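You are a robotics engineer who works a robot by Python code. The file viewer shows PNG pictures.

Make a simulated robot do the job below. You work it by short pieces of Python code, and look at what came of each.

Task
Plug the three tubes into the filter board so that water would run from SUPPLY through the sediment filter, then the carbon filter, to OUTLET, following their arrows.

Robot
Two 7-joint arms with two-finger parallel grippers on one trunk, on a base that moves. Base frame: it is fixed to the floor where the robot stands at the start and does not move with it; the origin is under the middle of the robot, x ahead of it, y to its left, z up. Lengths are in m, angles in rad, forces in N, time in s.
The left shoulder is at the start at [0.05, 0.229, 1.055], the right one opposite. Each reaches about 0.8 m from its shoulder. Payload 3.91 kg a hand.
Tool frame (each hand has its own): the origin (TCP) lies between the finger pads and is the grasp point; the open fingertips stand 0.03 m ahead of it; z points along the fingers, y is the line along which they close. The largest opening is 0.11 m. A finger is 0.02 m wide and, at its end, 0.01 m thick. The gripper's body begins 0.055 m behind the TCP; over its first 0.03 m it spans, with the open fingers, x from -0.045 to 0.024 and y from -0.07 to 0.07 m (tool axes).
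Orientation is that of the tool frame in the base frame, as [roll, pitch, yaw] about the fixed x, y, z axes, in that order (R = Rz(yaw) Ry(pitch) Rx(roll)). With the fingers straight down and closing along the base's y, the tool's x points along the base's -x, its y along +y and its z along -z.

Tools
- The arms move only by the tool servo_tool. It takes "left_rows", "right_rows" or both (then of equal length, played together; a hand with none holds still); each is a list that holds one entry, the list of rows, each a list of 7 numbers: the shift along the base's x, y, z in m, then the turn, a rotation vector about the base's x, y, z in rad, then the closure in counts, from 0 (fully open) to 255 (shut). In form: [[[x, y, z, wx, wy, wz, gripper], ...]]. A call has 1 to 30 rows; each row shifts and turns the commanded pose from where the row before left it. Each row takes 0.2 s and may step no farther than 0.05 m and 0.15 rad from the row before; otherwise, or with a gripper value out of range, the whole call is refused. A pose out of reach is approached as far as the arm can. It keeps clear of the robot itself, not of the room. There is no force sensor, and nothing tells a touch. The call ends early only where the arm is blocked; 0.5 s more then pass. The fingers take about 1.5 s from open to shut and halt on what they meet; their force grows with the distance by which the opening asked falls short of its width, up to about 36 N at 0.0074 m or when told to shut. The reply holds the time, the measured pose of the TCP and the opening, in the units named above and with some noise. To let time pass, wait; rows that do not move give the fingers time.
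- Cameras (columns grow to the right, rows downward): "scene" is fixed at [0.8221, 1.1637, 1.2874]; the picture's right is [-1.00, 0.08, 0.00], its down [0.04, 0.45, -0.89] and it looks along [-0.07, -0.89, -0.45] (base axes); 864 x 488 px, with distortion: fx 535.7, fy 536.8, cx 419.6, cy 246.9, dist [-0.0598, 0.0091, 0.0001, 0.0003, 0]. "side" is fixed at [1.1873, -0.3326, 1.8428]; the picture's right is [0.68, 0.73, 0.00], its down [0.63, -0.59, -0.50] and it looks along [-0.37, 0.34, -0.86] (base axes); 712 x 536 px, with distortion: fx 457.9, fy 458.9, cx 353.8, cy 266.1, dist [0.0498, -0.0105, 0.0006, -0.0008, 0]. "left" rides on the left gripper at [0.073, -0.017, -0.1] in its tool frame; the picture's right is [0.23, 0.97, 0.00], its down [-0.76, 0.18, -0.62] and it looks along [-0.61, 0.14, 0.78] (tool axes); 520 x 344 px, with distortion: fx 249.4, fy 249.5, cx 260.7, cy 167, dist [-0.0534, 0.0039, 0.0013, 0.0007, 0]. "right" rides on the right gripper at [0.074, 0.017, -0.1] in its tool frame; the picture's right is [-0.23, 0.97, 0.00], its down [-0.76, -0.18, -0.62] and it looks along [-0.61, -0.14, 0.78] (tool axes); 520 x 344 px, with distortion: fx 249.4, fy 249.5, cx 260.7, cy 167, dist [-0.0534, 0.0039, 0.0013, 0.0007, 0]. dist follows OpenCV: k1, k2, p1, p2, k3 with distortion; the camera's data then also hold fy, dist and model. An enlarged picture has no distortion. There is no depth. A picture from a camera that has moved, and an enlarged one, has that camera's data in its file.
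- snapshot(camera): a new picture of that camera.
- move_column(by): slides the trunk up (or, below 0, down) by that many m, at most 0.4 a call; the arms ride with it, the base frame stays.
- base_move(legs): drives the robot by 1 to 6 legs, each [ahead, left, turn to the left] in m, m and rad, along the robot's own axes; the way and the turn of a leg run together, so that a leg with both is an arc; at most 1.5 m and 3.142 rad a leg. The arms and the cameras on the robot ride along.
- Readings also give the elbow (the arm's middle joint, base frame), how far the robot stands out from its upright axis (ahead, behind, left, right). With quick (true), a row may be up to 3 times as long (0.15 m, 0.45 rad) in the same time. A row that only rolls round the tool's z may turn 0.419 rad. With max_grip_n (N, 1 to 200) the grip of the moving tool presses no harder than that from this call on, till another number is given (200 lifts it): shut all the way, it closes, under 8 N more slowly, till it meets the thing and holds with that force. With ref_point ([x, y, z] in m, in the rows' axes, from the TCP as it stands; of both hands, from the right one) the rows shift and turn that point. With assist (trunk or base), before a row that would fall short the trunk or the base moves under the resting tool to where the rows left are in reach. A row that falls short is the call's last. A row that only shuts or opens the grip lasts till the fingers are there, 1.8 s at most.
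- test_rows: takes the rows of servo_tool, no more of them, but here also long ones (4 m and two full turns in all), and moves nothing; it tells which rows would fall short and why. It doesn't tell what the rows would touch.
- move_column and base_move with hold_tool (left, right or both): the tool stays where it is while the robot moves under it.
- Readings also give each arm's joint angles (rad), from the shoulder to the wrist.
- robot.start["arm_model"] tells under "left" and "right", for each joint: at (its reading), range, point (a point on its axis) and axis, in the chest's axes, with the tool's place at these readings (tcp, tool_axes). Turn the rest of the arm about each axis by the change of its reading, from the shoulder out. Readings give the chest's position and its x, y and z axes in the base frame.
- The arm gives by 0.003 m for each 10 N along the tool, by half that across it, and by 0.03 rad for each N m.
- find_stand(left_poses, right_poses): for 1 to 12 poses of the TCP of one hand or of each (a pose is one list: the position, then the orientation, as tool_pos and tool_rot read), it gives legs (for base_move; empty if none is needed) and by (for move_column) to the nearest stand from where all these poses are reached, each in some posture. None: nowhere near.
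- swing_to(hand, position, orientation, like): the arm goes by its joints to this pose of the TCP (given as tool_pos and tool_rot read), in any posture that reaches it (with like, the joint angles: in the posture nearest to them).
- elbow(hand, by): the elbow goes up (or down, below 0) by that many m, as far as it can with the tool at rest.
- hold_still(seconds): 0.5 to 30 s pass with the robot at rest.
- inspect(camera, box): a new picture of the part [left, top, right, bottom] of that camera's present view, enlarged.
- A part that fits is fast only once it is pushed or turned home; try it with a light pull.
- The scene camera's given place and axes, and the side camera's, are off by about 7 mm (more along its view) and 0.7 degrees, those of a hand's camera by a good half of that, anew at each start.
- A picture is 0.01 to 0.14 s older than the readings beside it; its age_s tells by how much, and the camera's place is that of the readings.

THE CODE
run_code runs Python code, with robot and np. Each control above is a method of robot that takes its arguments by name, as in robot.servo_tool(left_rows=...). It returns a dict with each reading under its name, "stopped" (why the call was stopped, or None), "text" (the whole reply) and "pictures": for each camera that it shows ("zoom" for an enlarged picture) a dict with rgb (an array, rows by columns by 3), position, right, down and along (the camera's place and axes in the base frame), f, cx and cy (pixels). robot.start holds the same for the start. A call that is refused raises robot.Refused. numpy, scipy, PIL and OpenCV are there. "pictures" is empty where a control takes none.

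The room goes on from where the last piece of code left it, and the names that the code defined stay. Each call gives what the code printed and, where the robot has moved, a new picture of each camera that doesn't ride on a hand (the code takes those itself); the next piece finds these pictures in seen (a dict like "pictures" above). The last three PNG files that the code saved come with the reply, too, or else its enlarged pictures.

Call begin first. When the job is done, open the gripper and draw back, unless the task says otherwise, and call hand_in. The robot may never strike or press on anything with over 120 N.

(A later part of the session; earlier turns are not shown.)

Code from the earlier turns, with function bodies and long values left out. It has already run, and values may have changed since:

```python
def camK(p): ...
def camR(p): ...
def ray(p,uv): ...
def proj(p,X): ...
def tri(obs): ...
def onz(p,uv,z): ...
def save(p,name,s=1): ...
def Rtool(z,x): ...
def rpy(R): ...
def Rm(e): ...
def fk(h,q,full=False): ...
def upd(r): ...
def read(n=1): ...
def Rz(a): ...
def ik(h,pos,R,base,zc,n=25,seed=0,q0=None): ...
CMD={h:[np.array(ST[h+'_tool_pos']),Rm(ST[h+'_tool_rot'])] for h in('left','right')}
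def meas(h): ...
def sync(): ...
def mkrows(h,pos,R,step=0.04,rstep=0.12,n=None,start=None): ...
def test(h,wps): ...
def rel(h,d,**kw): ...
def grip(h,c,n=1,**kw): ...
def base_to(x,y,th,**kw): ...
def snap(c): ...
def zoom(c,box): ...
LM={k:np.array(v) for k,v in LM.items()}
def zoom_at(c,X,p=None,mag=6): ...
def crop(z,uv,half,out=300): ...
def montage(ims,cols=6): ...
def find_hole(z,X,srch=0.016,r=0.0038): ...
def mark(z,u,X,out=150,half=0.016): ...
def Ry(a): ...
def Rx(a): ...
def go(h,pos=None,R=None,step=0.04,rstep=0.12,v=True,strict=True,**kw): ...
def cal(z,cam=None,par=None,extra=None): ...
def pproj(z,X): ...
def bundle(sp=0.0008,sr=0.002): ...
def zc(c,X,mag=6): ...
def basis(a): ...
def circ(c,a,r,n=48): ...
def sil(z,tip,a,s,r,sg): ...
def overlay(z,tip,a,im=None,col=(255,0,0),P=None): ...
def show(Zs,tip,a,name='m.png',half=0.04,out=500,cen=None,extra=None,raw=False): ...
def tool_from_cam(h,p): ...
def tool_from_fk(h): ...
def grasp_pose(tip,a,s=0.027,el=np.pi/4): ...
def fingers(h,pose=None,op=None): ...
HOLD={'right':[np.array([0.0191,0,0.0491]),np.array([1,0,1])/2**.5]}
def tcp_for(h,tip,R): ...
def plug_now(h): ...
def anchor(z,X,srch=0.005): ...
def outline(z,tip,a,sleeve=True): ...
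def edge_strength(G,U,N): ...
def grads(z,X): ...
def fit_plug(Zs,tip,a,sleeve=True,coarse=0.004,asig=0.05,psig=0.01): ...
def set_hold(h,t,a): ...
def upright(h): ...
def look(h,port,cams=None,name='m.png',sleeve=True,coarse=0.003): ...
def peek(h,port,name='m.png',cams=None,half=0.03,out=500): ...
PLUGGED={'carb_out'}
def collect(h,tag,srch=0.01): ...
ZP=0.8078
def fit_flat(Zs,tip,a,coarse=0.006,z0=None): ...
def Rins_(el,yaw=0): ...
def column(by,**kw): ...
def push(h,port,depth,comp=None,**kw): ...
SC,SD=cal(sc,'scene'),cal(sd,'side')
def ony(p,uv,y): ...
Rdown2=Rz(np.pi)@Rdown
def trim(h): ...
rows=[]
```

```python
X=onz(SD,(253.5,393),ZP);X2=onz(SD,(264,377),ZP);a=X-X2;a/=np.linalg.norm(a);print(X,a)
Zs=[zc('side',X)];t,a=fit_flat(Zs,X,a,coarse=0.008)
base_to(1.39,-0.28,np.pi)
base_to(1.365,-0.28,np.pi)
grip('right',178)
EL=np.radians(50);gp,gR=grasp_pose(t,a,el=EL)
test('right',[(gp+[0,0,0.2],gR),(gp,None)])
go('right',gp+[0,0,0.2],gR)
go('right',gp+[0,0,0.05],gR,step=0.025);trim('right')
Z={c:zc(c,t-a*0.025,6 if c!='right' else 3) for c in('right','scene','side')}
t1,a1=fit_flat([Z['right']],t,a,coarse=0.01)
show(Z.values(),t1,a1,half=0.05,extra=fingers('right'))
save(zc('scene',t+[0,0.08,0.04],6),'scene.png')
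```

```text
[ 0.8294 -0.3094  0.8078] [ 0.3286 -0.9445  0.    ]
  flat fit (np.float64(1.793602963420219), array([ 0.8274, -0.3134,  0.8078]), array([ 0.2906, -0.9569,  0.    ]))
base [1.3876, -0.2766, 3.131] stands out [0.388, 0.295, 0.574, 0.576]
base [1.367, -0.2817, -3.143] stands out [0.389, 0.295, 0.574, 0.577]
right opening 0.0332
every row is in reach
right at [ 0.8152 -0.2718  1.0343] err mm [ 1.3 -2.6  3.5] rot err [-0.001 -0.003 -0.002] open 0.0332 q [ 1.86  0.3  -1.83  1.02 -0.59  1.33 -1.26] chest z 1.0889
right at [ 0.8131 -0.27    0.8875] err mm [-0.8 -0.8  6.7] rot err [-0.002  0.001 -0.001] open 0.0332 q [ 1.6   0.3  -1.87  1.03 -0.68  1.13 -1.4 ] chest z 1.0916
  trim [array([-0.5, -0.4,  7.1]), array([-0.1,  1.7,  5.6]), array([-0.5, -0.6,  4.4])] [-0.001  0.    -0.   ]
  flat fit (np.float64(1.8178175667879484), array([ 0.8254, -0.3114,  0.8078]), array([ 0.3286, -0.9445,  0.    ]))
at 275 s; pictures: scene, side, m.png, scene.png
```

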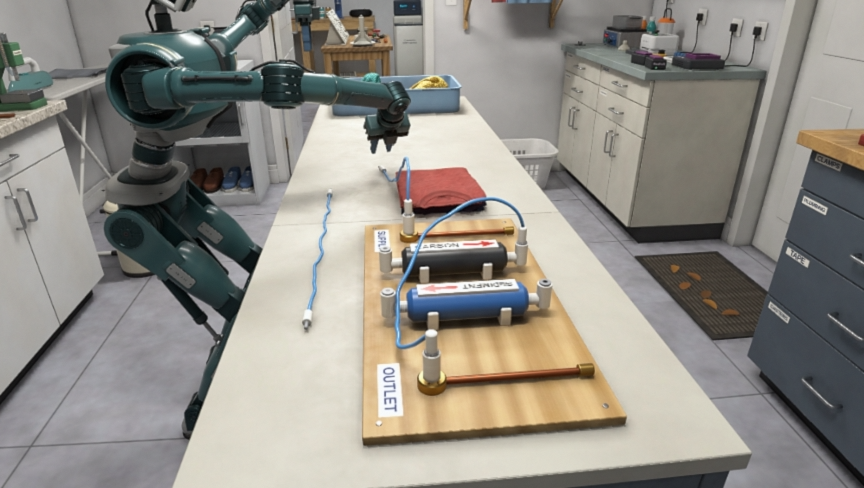

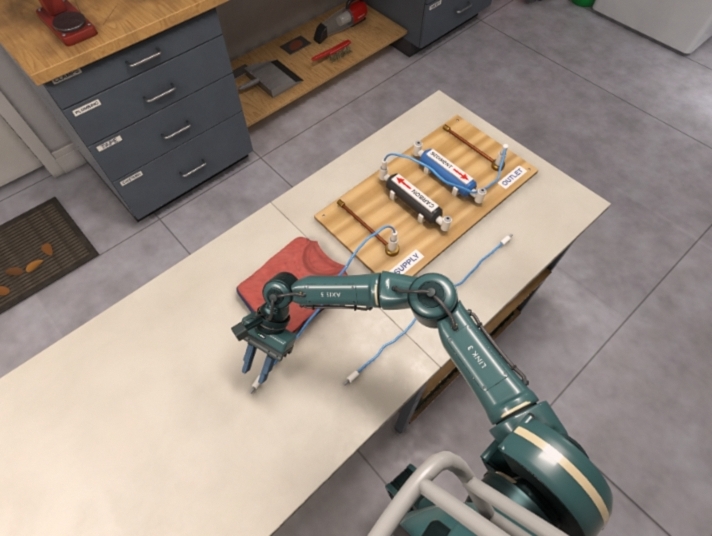

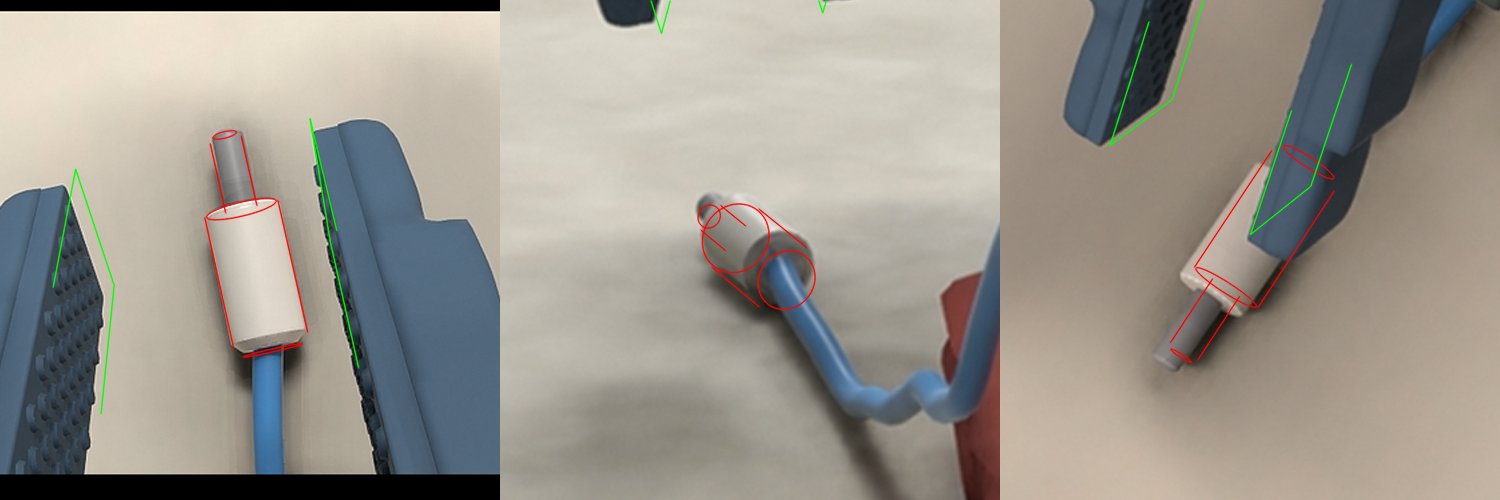

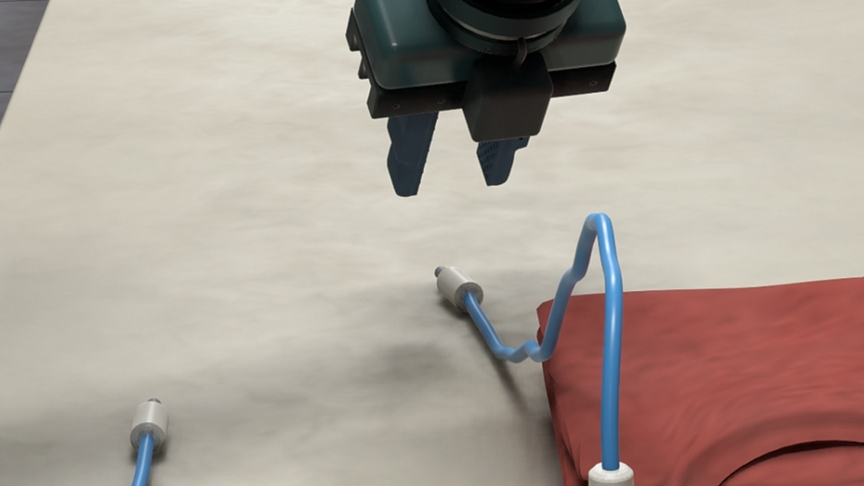

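```python
t=np.array([0.8262,-0.3122,0.8082]);a=np.array([0.315,-0.949,0]);gp,gR=grasp_pose(t,a,s=0.0275,el=EL)
go('right',gp+[0,0,0.015],gR,step=0.01);trim('right')
go('right',gp+[0,0,0.005],gR,step=0.004);trim('right')
go('right',gp+[0,0,-0.0003],gR,step=0.003);trim('right')
Z={c:zc(c,t-a*0.025,6 if c!='right' else 3) for c in('right','scene','side')}
show(Z.values(),t,a,half=0.04,extra=fingers('right'),raw=True);print(CMD['right'][0]-gp)
```

```text
right at [ 0.8126 -0.2669  0.8426] err mm [ 1.1  0.9 -3.6] rot err [-0.004 -0.002  0.001] open 0.0332 q [ 1.51  0.27 -1.87  0.96 -0.7   1.13 -1.49] chest z 1.0916
  trim [array([ 1.3,  1. , -3.7]), array([ 1.1,  1.6, -3.6]), array([ 1. ,  0. , -5.6])] [-0.001 -0.001  0.   ]
right at [ 0.81   -0.2677  0.835 ] err mm [-1.5  0.1 -1.2] rot err [ 0.001 -0.001  0.001] open 0.0332 q [ 1.5   0.26 -1.87  0.94 -0.7   1.13 -1.5 ] chest z 1.0916
  trim [array([-1.6, -0. , -1.1]), array([ 0.4,  1.3, -1.8]), array([-0.2, -0.1, -1.7])] [-0.001 -0.    -0.   ]
right at [ 0.812  -0.2693  0.8319] err mm [ 0.5 -1.5  1. ] rot err [ 0.    -0.     0.001] open 0.0332 q [ 1.49  0.26 -1.87  0.94 -0.7   1.12 -1.5 ] chest z 1.0916
  trim [array([ 0.3, -1.4,  1.1]), array([1.8, 0.5, 1.1]), array([ 1. , -1.5, -0.6])] [-0.    -0.001  0.   ]
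[ 0.0011 -0.0006  0.0005]
at 279 s; pictures: scene, side, m.png
```

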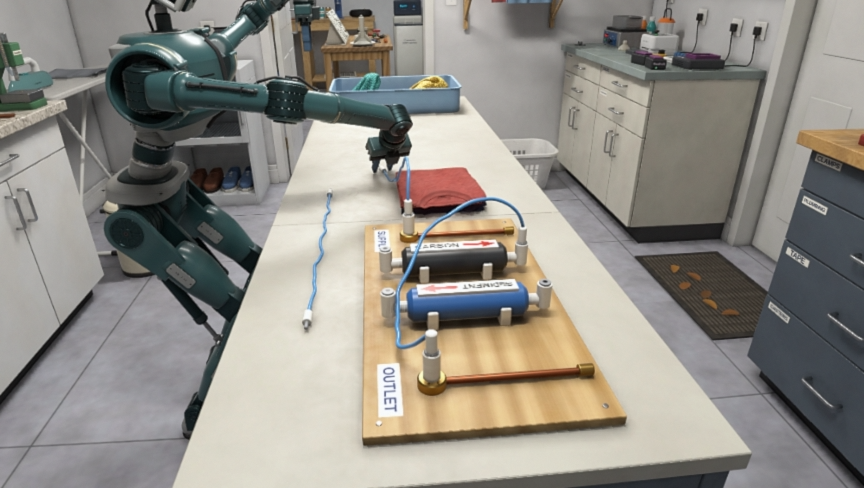

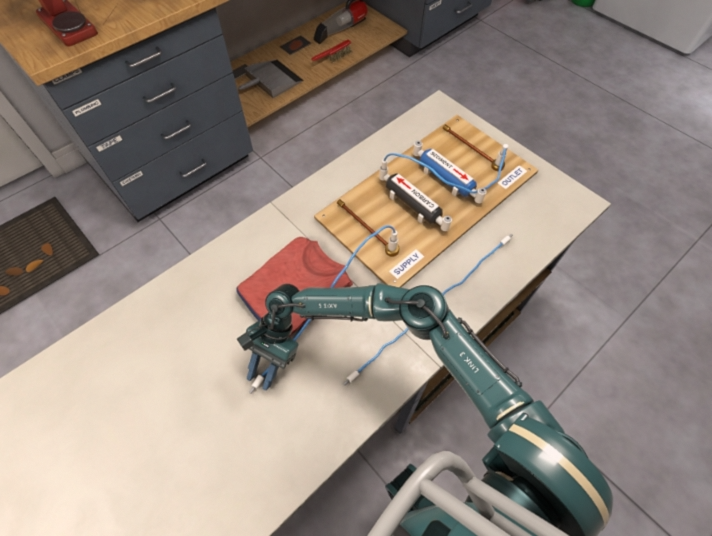

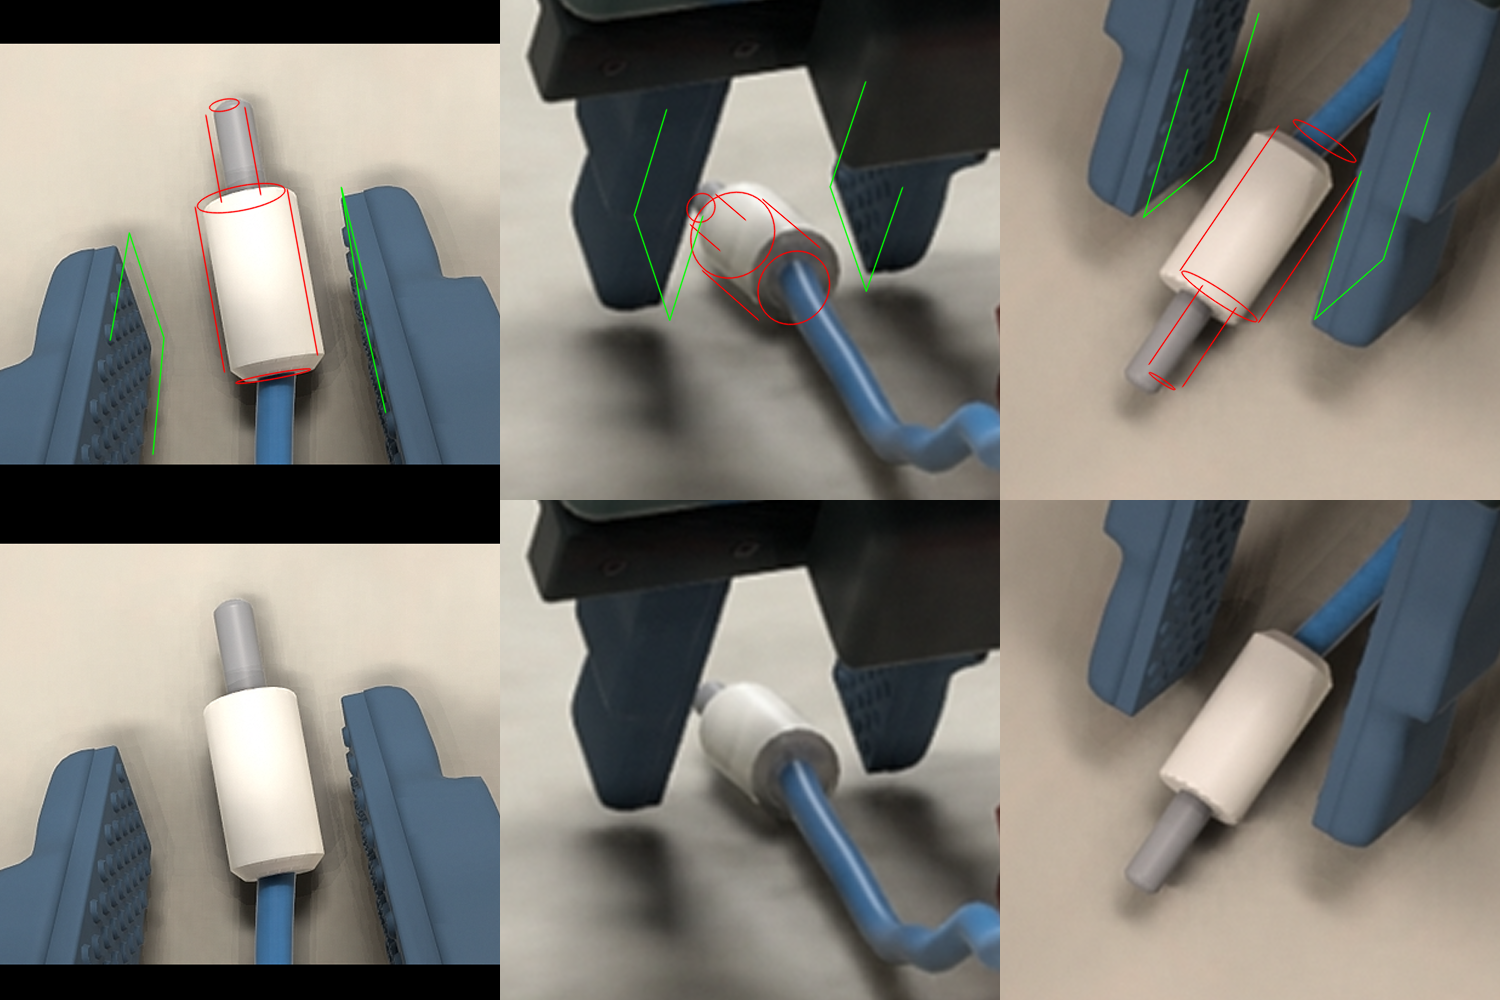

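```python
rel('right',[-0.0018,-0.0005,-0.0015])
upd(robot.hold_still(seconds=0.5))
grip('right',255)
HOLD['right']=[np.array([0.0275*np.sin(EL),0,0.03+0.0275*np.cos(EL)]),np.array([np.sin(EL),0,np.cos(EL)])]
rel('right',[0,0.01,0.05],step=0.015)
t,a=plug_now('right')
Z={c:zc(c,t-a*0.025,6 if c!='right' else 3) for c in('right','scene','side')}
show(Z.values(),t,a,half=0.05)
R50=Rins_(EL,np.pi)
test('right',[([0.82,-0.15,1.0],None),([0.82,-0.05,1.10],R50)])
```

```text
right at [ 0.8103 -0.2695  0.8304] err mm [-0.5 -0.6  0.3] rot err [0.    0.001 0.001] open 0.0332 q [ 1.49  0.25 -1.86  0.92 -0.7   1.13 -1.51] chest z 1.0916
right opening 0.0134
right at [ 0.8106 -0.262   0.8814] err mm [-0.2 -3.1  1.3] rot err [ 0.009  0.    -0.002] open 0.0134 q [ 1.58  0.3  -1.85  0.99 -0.7   1.18 -1.44] chest z 1.0916
every row is in reach
at 282 s; pictures: scene, side, m.png
```

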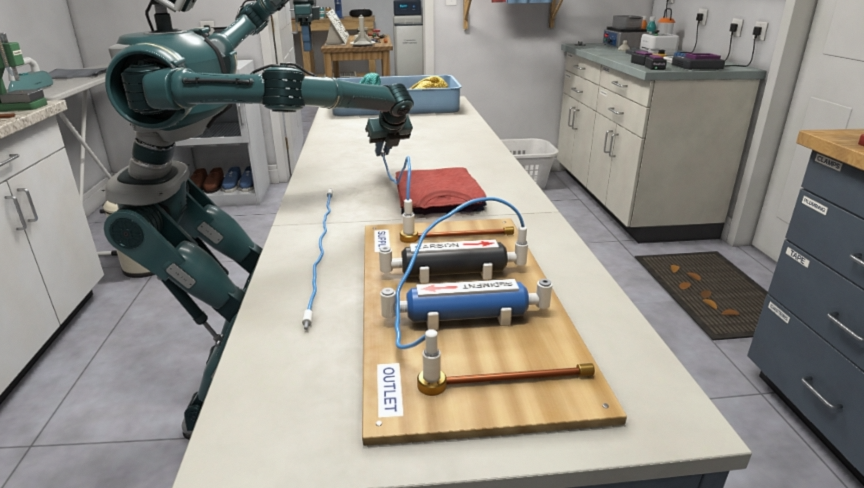

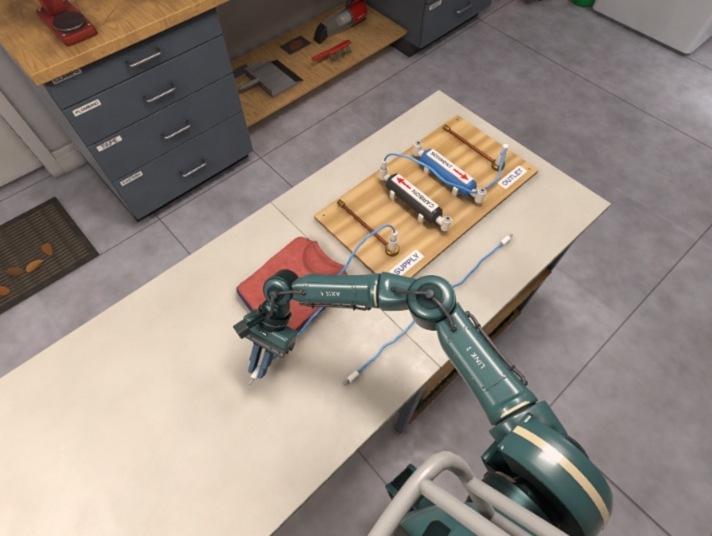

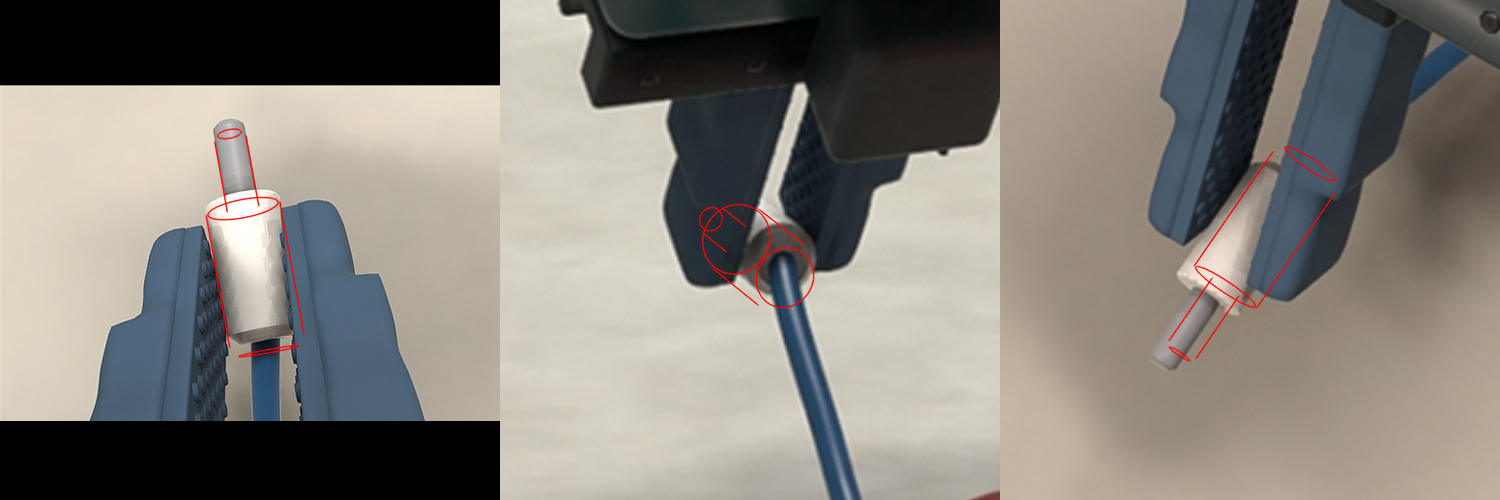

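```python
go('right',[0.82,-0.15,1.0],None,step=0.025)
go('right',[0.80,-0.05,1.10],R50,rstep=0.1)
column(0.10)
go('right',[0.70,-0.05,1.21],None,step=0.025)
base_to(1.385,-0.28,np.pi)
base_to(1.385,0.02,np.pi)
print(CMD['right'][0])
```

```text
right at [ 0.8194 -0.1513  1.0002] err mm [-0.6 -1.3  0.2] rot err [ 0.005 -0.002 -0.   ] open 0.0134 q [ 1.81  0.57 -1.83  1.13 -0.65  1.42 -1.42] chest z 1.0912
right at [ 0.7989 -0.051   1.102 ] err mm [-1.1 -1.   2. ] rot err [-0.002  0.009  0.003] open 0.0134 q [ 2.29  0.87 -2.06  1.88 -1.89  1.04 -2.01] chest z 1.0904
chest [1.365, -0.2791, 1.189] [1.0252, -0.6006, 1.2289] [0.7987, -0.0494, 1.1985]
right at [ 0.6989 -0.0508  1.2145] err mm [-1.1 -0.8  4.5] rot err [0.    0.001 0.002] open 0.0134 q [ 2.15  0.64 -2.02  1.4  -1.74  0.92 -2.26] chest z 1.189
base [1.3818, -0.2775, -3.139] stands out [0.695, 0.295, 0.573, 0.473]
base [1.3856, 0.0219, -3.143] stands out [0.695, 0.295, 0.573, 0.473]
[0.7198 0.2485 1.2134]
at 297 s; pictures: scene, side
```

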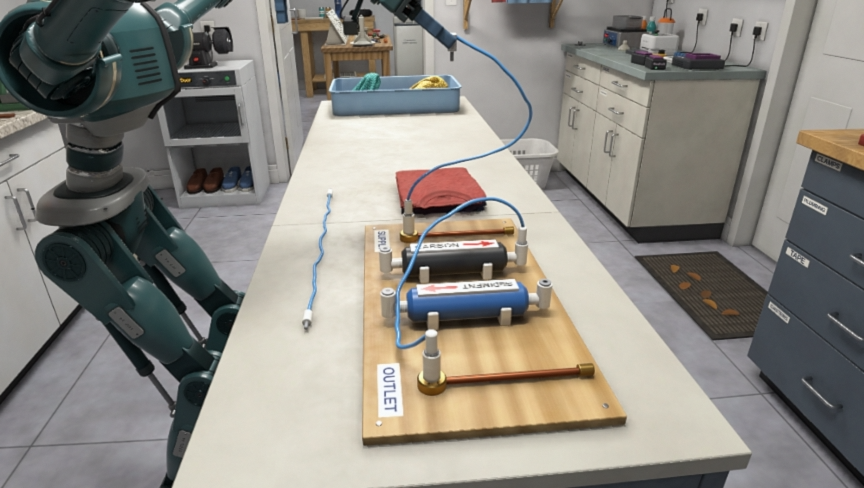

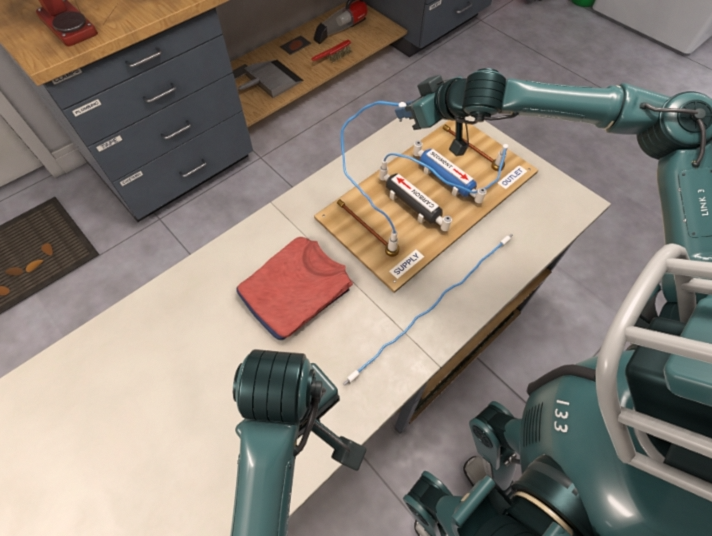

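```python
base_to(1.385,0.25,np.pi)
column(-0.10)
base_to(1.363,0.25,np.pi)
hov=tcp_for('right',LM['sed_in']+[0,0,0.03],R50)
test('right',[(hov+[0,0,0.1],R50),(hov,None),(hov-[0.003,0,0.055],None)])
go('right',hov+[0,0,0.1],R50,step=0.02)
go('right',hov+[0,0,0.04],R50,step=0.015)
save(zc('scene',[0.68,0.475,0.93],3),'scene.png');save(snap('right'),'h.png',1.5)
```

```text
base [1.3844, 0.2464, -3.142] stands out [0.695, 0.295, 0.572, 0.475]
chest [1.3854, 0.2471, 1.0886] [1.0467, -0.0752, 1.1298] [0.7185, 0.4751, 1.1145]
base [1.3632, 0.2518, -3.14] stands out [0.695, 0.295, 0.573, 0.473]
every row is in reach
right at [0.6053 0.4752 1.0502] err mm [ 1.3 -0.3  0.1] rot err [ 0.002  0.001 -0.003] open 0.0134 q [ 1.88  0.4  -1.96  0.88 -1.66  0.78 -2.51] chest z 1.0881
right at [0.6054 0.4774 0.99  ] err mm [ 1.4  1.9 -0.1] rot err [ 0.001  0.    -0.002] open 0.0134 q [ 1.8   0.42 -2.01  0.94 -1.76  0.69 -2.39] chest z 1.0893
at 306 s; pictures: scene, side, scene.png, h.png
```

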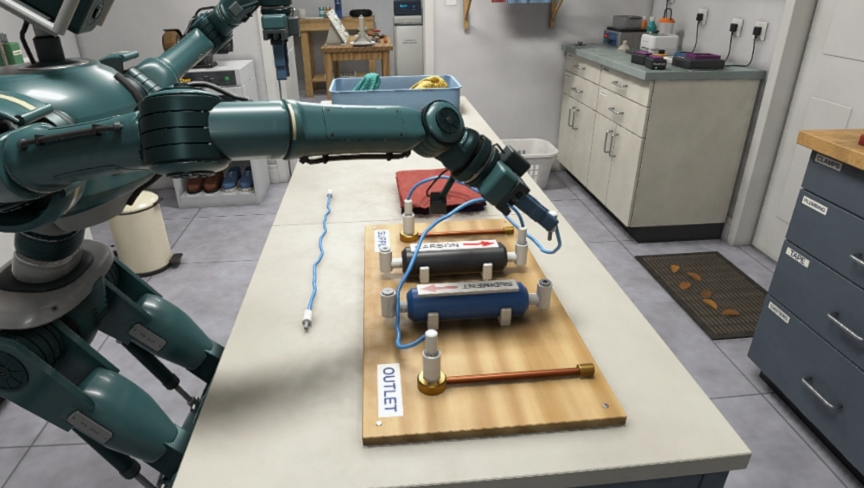

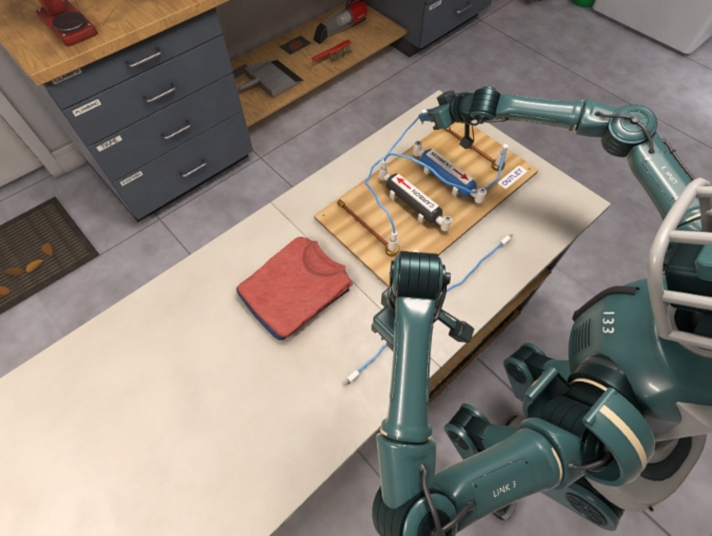

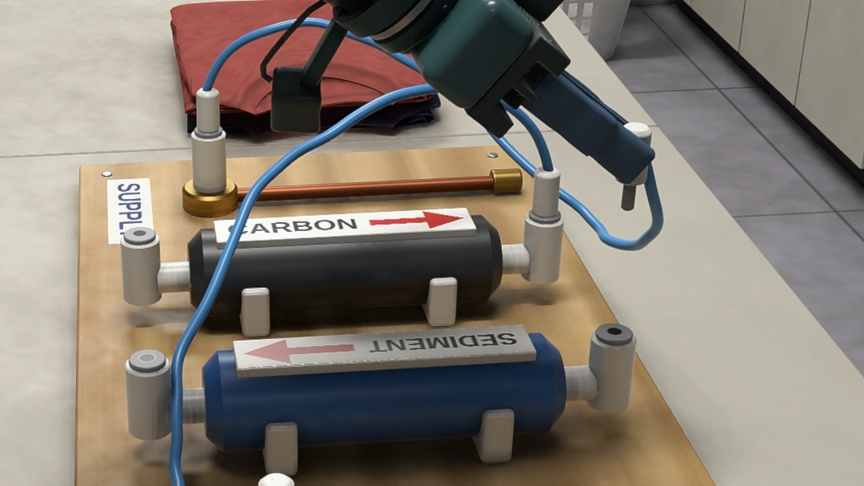

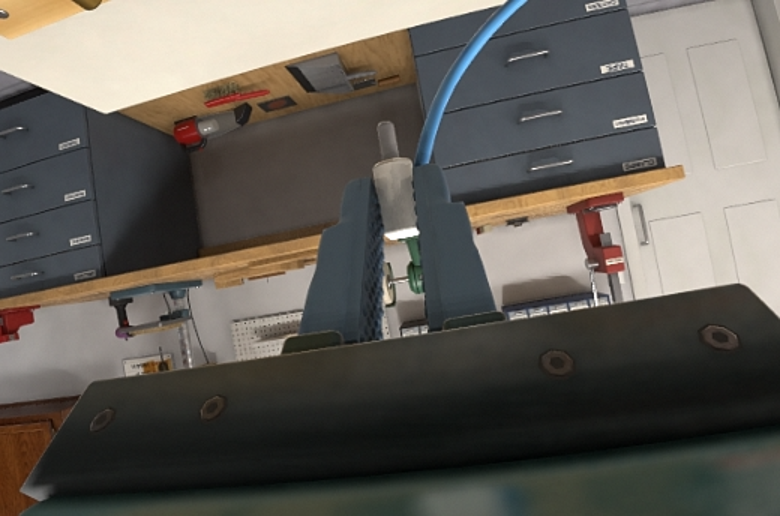

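```python
z=zc('scene',[0.68,0.475,0.93],3)
for y in(0.48,0.50,0.515): print('cam bottom',ony(z,(298,131),y),'-> z at seat',ony(z,(298,131),y)[2]-0.087)
print('body corner',ony(z,(497,136),0.545)[2]-0.087)
zs=zc('side',[0.70,0.475,0.87],6)
print('label front edge',ony(z,(238,368),0.488),'back edge',ony(z,(236,342),0.462))
go('right',hov-[0,0,0.005],R50,step=0.012)
upd(robot.hold_still(seconds=0.5))
t2,a2,Zs=look('right','sed_in',coarse=0.006)
```

```text
cam bottom [0.7456 0.48   0.9953] -> z at seat 0.9083377261148666
cam bottom [0.7479 0.5    1.0039] -> z at seat 0.9169331542170418
cam bottom [0.7496 0.515  1.0104] -> z at seat 0.9233797252936731
body corner 0.9295606091517326
label front edge [0.7765 0.488  0.8717] back edge [0.7755 0.462  0.8714]
right at [0.6081 0.4772 0.9444] err mm [ 4.1  1.7 -0.7] rot err [-0.     0.001  0.001] open 0.0134 q [ 1.74  0.43 -2.04  0.96 -1.84  0.62 -2.29] chest z 1.0893
  anchor right 72 [-0.59 -3.35] mm
  anchor scene 53 [0.04 0.01] mm
  anchor side 51 [-0.03  0.04] mm
  fit n [43, 40, 32] med res mm 0.11 tip [0.5843 0.4775 0.8983] axis [ 0.0048 -0.0114 -0.9999]
rel port mm [ 3.26  2.03 25.04]
at 307 s; pictures: scene, side, m.png
```

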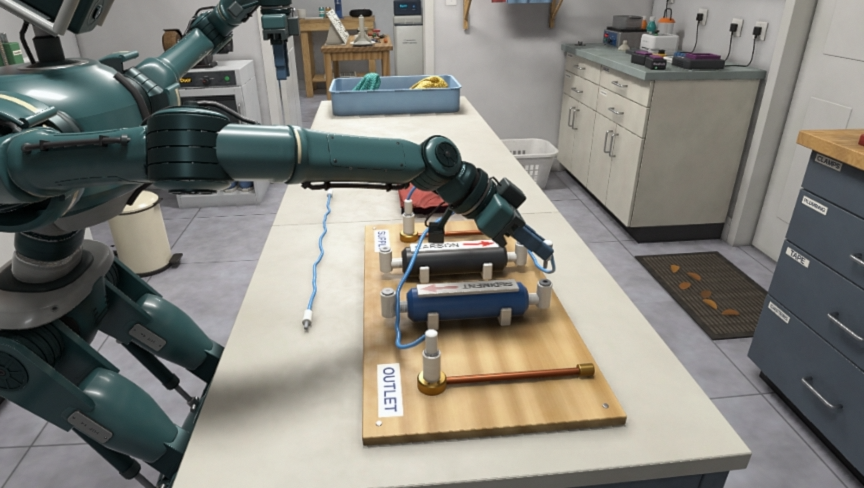

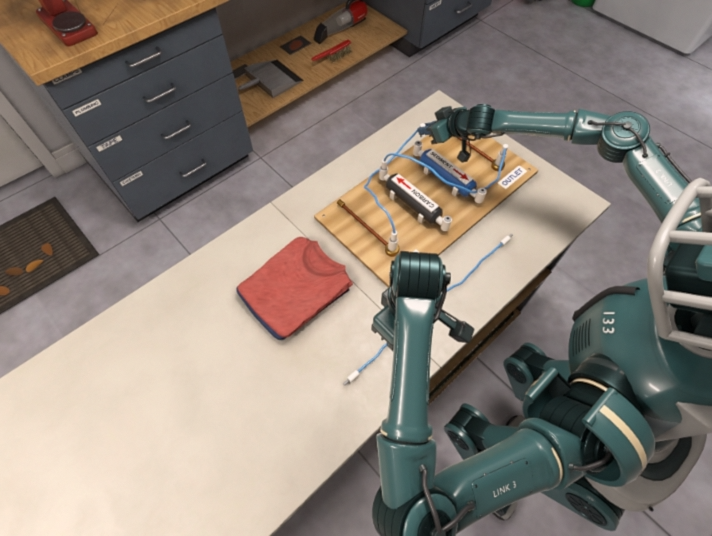

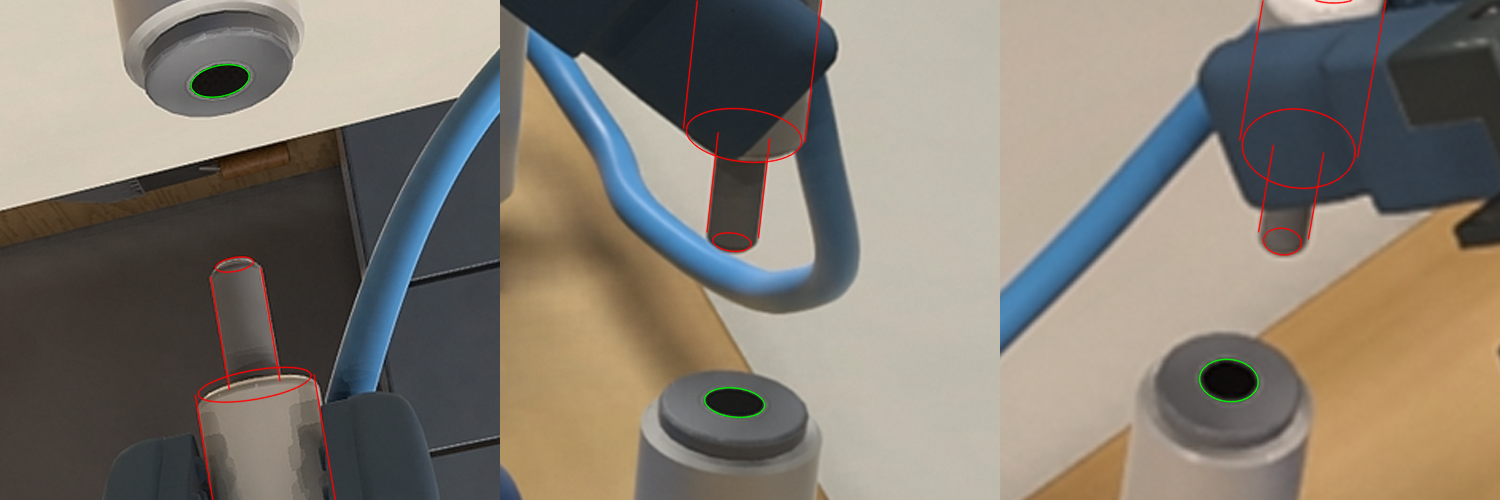

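```python
set_hold('right',t2,a2)
Rc=CMD['right'][1]
go('right',tcp_for('right',LM['sed_in']+[0,0,0.007],Rc),Rc,step=0.005)
upd(robot.hold_still(seconds=0.5))
t2,a2,Zs=look('right','sed_in')
```

```text
hold [array([ 0.0231, -0.002 ,  0.0451]), array([0.7691, 0.0114, 0.639 ])]
right at [0.6022 0.474  0.9269] err mm [ 1.4  0.5 -0.1] rot err [ 0.002  0.001 -0.003] open 0.0134 q [ 1.7   0.39 -2.04  0.9  -1.84  0.59 -2.31] chest z 1.0893
  anchor right 41 [-0.28 -3.23] mm
  anchor scene 42 [0.15 0.03] mm
  anchor side 30 [-0.17 -0.13] mm
  fit n [44, 40, 30] med res mm 0.11 tip [0.5779 0.4748 0.8813] axis [ 0.0074  0.0016 -1.    ]
rel port mm [-3.1  -0.68  8.03]
at 309 s; pictures: scene, side, m.png
```

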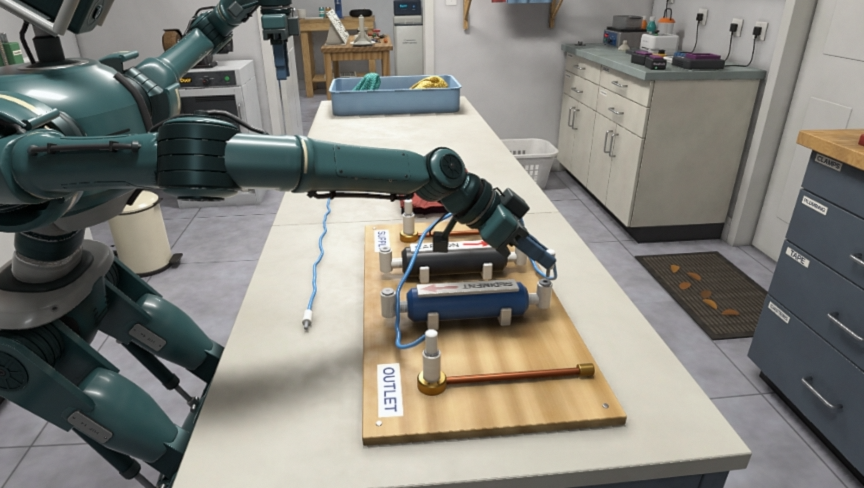

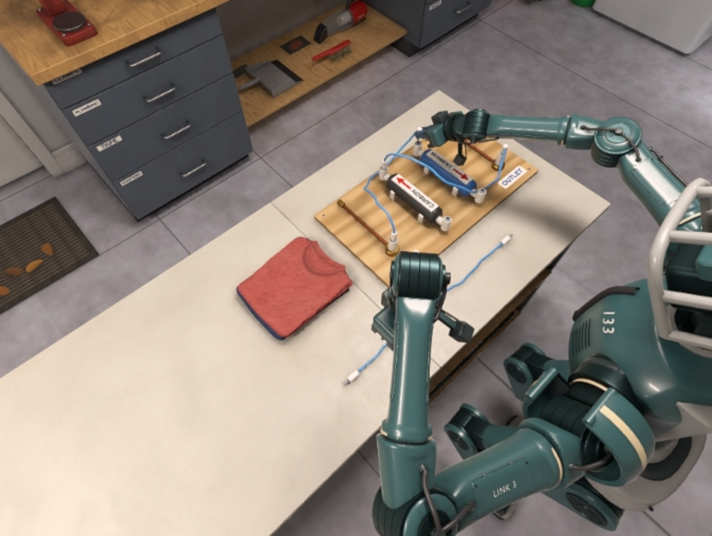

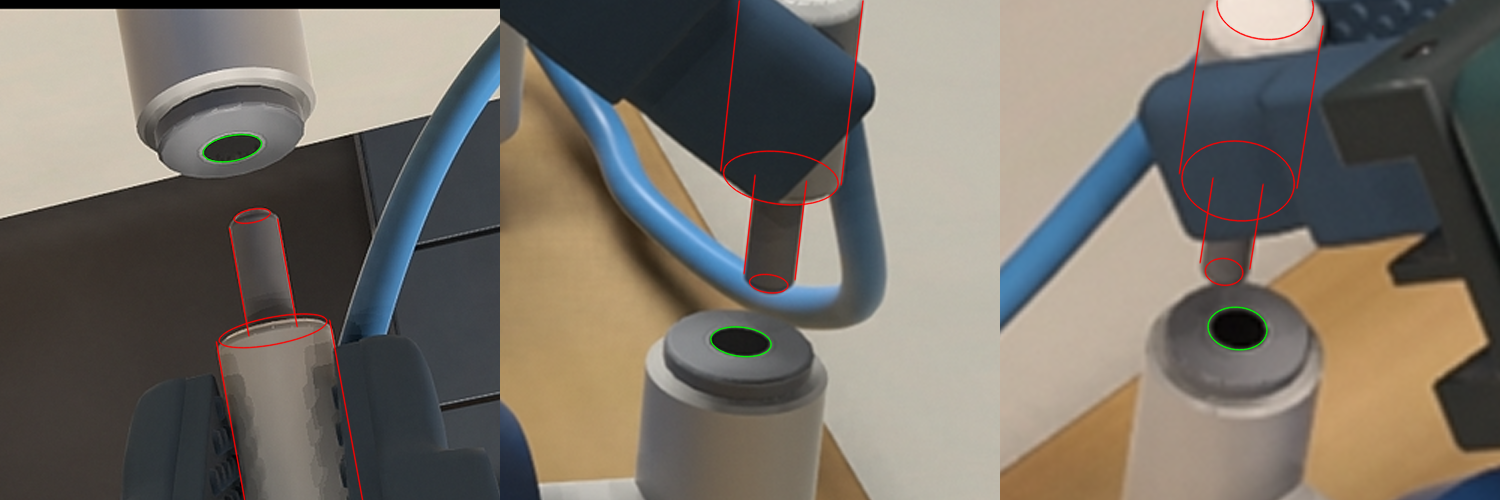

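```python
def servo_in(h,port,t2,a2,hgt=0.0055,cams=None,n=5,tol=0.0005,gain=0.7):
    for i in range(n):
        set_hold(h,t2,a2);e=LM[port]+[0,0,hgt]-t2
        if np.linalg.norm(e[:2])<tol and abs(e[2])<0.0015: break
        rel(h,e*gain,step=0.001,v=False);upd(robot.hold_still(seconds=0.5))
        t2,a2,Zs=look(h,port,cams=cams)
    set_hold(h,t2,a2);return t2,a2
t2,a2=servo_in('right','sed_in',t2,a2)
```

```text
hold [array([ 0.0203, -0.0013,  0.0469]), array([ 0.7708, -0.0016,  0.6371])]
  anchor right 24 [-1.08 -1.58] mm
  anchor scene 28 [-0.27  0.06] mm
  anchor side 28 [ 0.01 -0.03] mm
  fit n [46, 41, 25] med res mm 0.10 tip [0.5796 0.4754 0.8785] axis [ 0.009   0.0008 -1.    ]
rel port mm [-1.44 -0.09  5.19]
  hold [array([ 0.0208, -0.0015,  0.0479]), array([ 0.7718, -0.0008,  0.6359])]
  anchor right 27 [-1.09 -1.43] mm
  anchor scene 26 [-0.25 -0.04] mm
  anchor side 28 [-0.04 -0.04] mm
  fit n [47, 40, 26] med res mm 0.11 tip [0.5796 0.4753 0.8785] axis [ 0.0034 -0.0082 -1.    ]
rel port mm [-1.4  -0.21  5.23]
  hold [array([ 0.0204, -0.0013,  0.0488]), array([0.7682, 0.0082, 0.6402])]
  anchor right 32 [-1.06 -2.1 ] mm
  anchor scene 27 [-0.53  0.01] mm
  anchor side 30 [-0.06 -0.05] mm
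  fit n [47, 40, 26] med res mm 0.14 tip [0.5807 0.4763 0.8785] axis [ 0.0112 -0.0008 -0.9999]
rel port mm [-0.38  0.82  5.18]
  hold [array([ 0.0206, -0.0022,  0.0489]), array([0.7732, 0.0008, 0.6342])]
  anchor right 36 [-1.56 -0.53] mm
  anchor scene 31 [-0.06 -0.08] mm
  anchor side 32 [-0.08  0.04] mm
  fit n [46, 40, 25] med res mm 0.10 tip [0.5819 0.4751 0.8795] axis [ 0.0049 -0.0013 -1.    ]
rel port mm [ 0.86 -0.39  6.17]
  hold [array([ 0.0206, -0.0015,  0.0477]), array([0.7692, 0.0013, 0.639 ])]
  anchor right 28 [-0.77 -1.96] mm
  anchor scene 24 [-0.6  0. ] mm
  anchor side 21 [-0.07  0.08] mm
  fit n [46, 39, 24] med res mm 0.11 tip [0.5805 0.4751 0.8783] axis [ 0.0078 -0.0078 -0.9999]
rel port mm [-0.58 -0.38  5.02]
  hold [array([ 0.0206, -0.0013,  0.0488]), array([0.771 , 0.0078, 0.6368])]
at 315 s; pictures: scene, side, m.png
```

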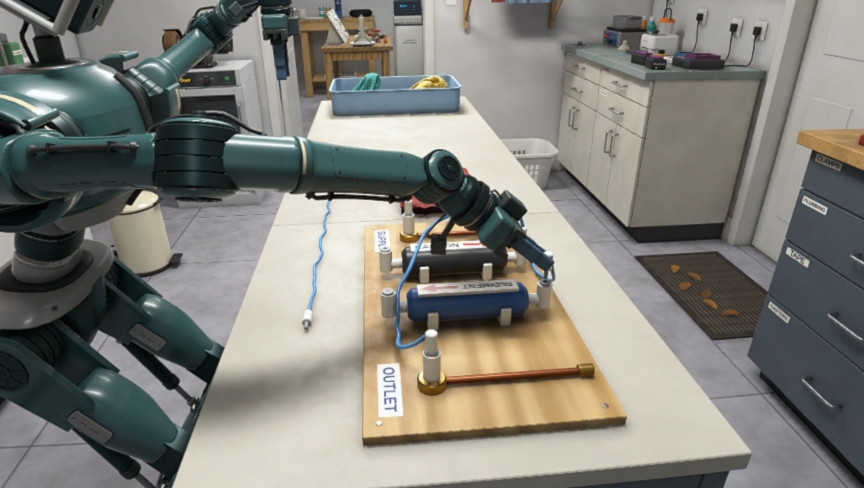

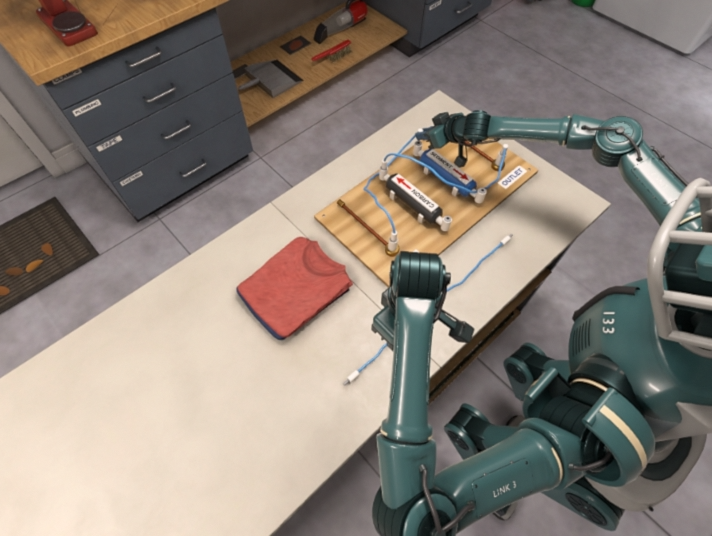

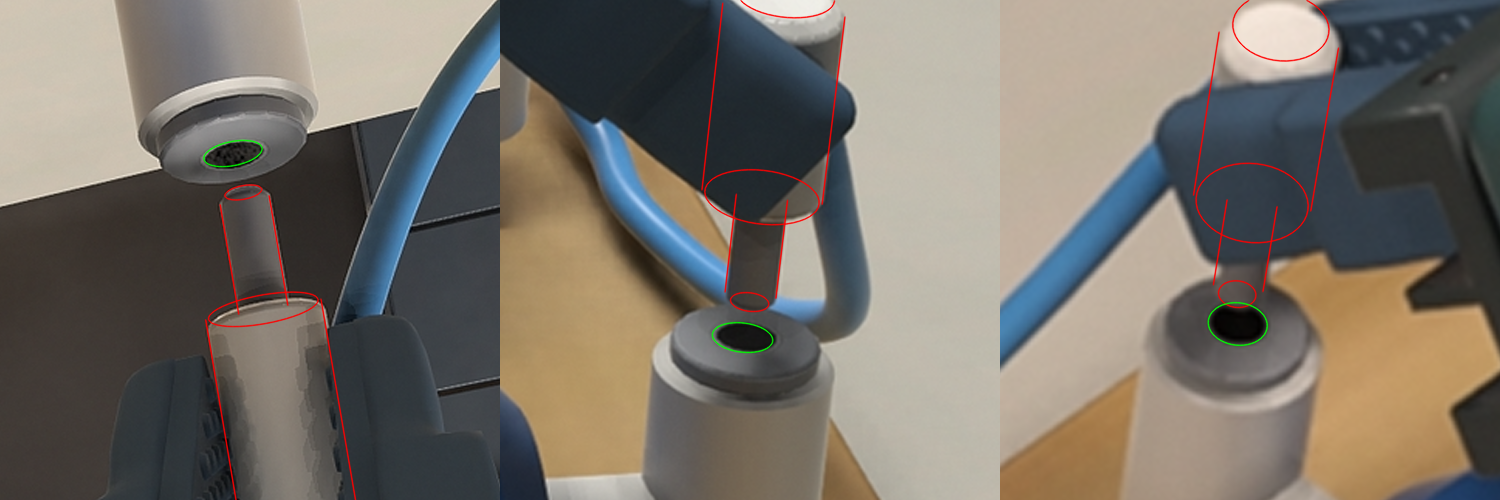

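```python
t2=t2+[0.0005,0,0];set_hold('right',t2,a2)
go('right',tcp_for('right',LM['sed_in']+[0,0,0.0015],Rc),step=0.001)
a_=peek('right','sed_in',None)
go('right',tcp_for('right',LM['sed_in']+[0,0,-0.006],Rc),step=0.0015)
b_=peek('right','sed_in',None);save(np.vstack([a_,b_]),'m.png')
```

```text
hold [array([ 0.0209, -0.0013,  0.0484]), array([0.771 , 0.0078, 0.6368])]
right at [0.6041 0.4758 0.922 ] err mm [-0.6  1.5  0.1] rot err [ 0.002  0.001 -0.003] open 0.0134 q [ 1.7   0.4  -2.07  0.92 -1.85  0.57 -2.26] chest z 1.0911
right at [0.6052 0.4758 0.9152] err mm [0.5 1.5 0.8] rot err [-0.     0.006  0.001] open 0.0134 q [ 1.69  0.4  -2.08  0.92 -1.87  0.56 -2.25] chest z 1.0909
at 317 s; pictures: scene, side, m.png
```

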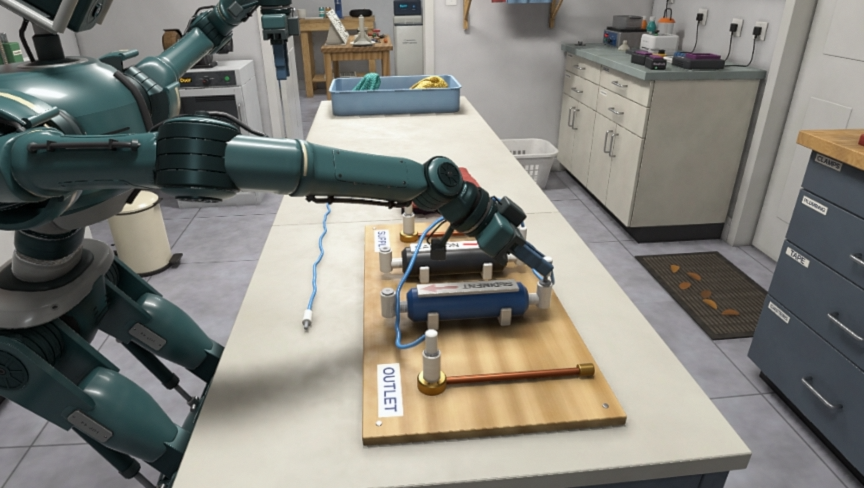

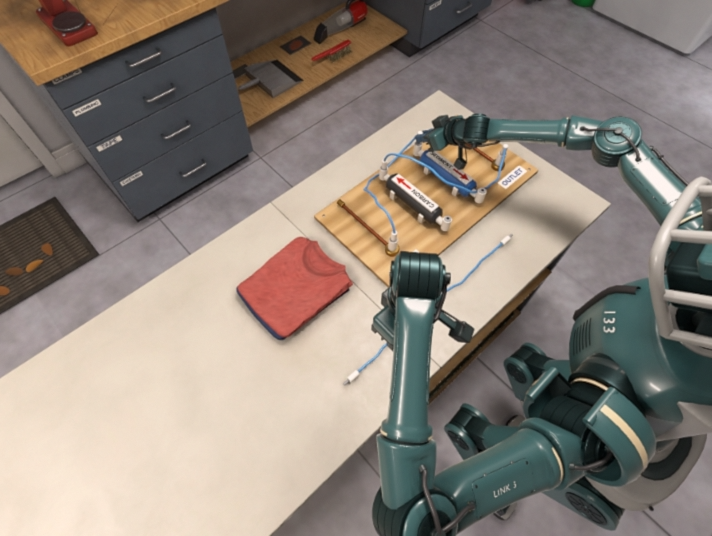

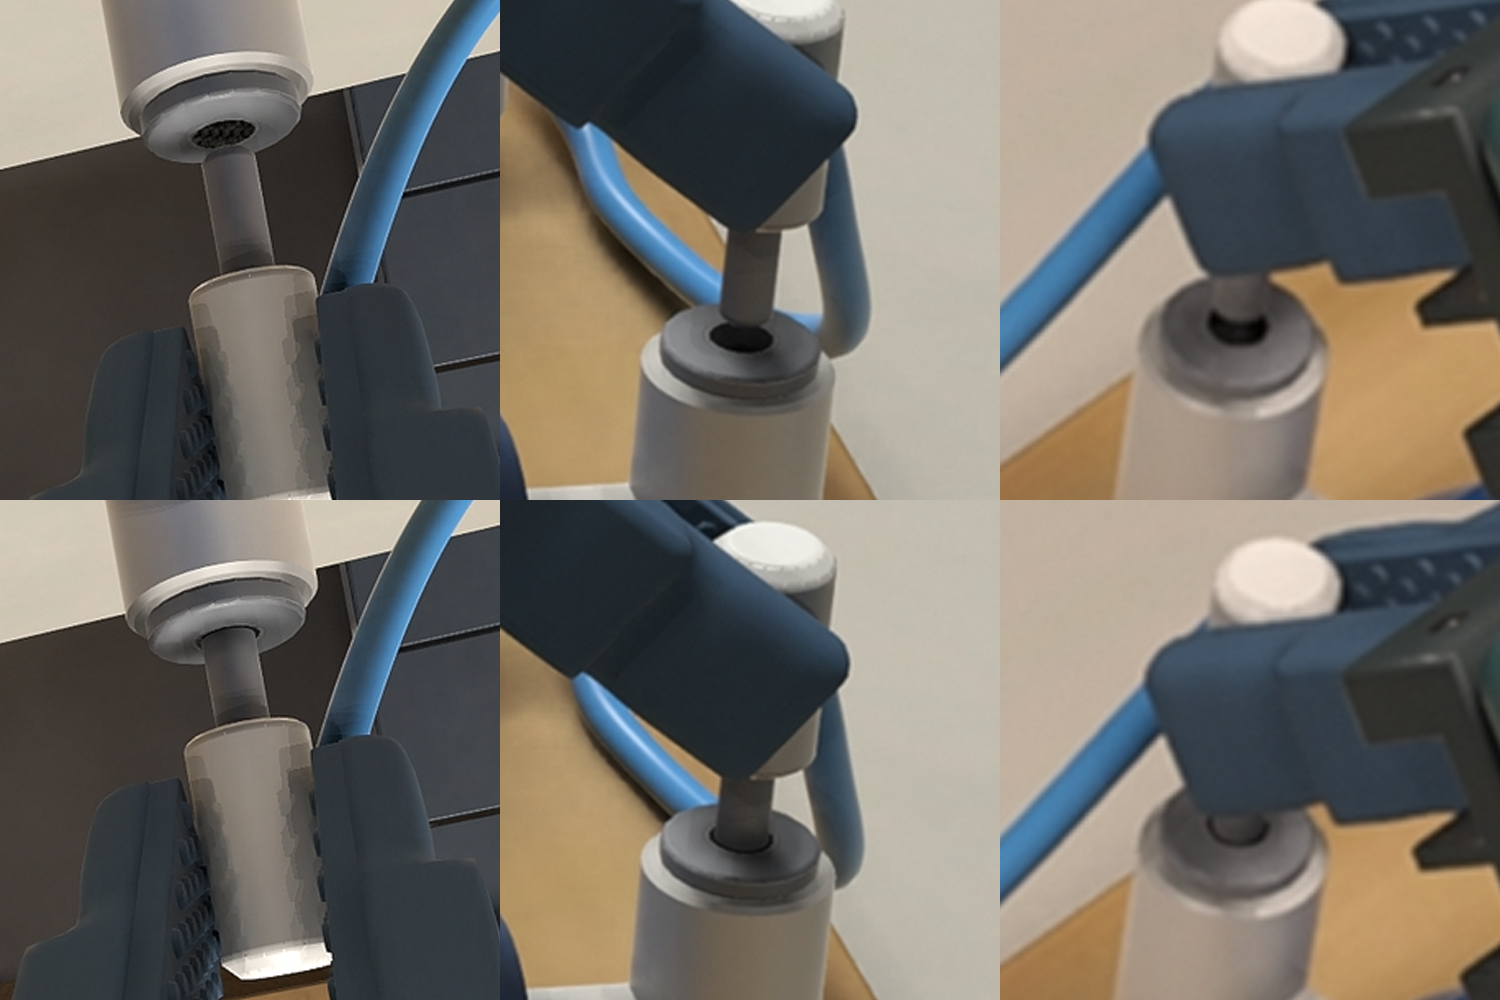

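```python
rows=[]
for d in(0.020,0.024):
    push('right','sed_in',d);rows.append(peek('right','sed_in',None,cams=('right','scene'),out=400))
save(np.vstack(rows),'m.png')
```

```text
right at [0.6035 0.4748 0.9069] err mm [0.8 0.5 6.5] rot err [ 0.002  0.007 -0.002] open 0.0134 q [ 1.66  0.39 -2.08  0.9  -1.88  0.55 -2.25] chest z 1.09
right at [0.6038 0.4738 0.9066] err mm [ 2.1 -0.5 10.2] rot err [ 0.002  0.012 -0.004] open 0.0134 q [ 1.66  0.38 -2.08  0.89 -1.89  0.54 -2.24] chest z 1.09
at 320 s; pictures: scene, side, m.png
```

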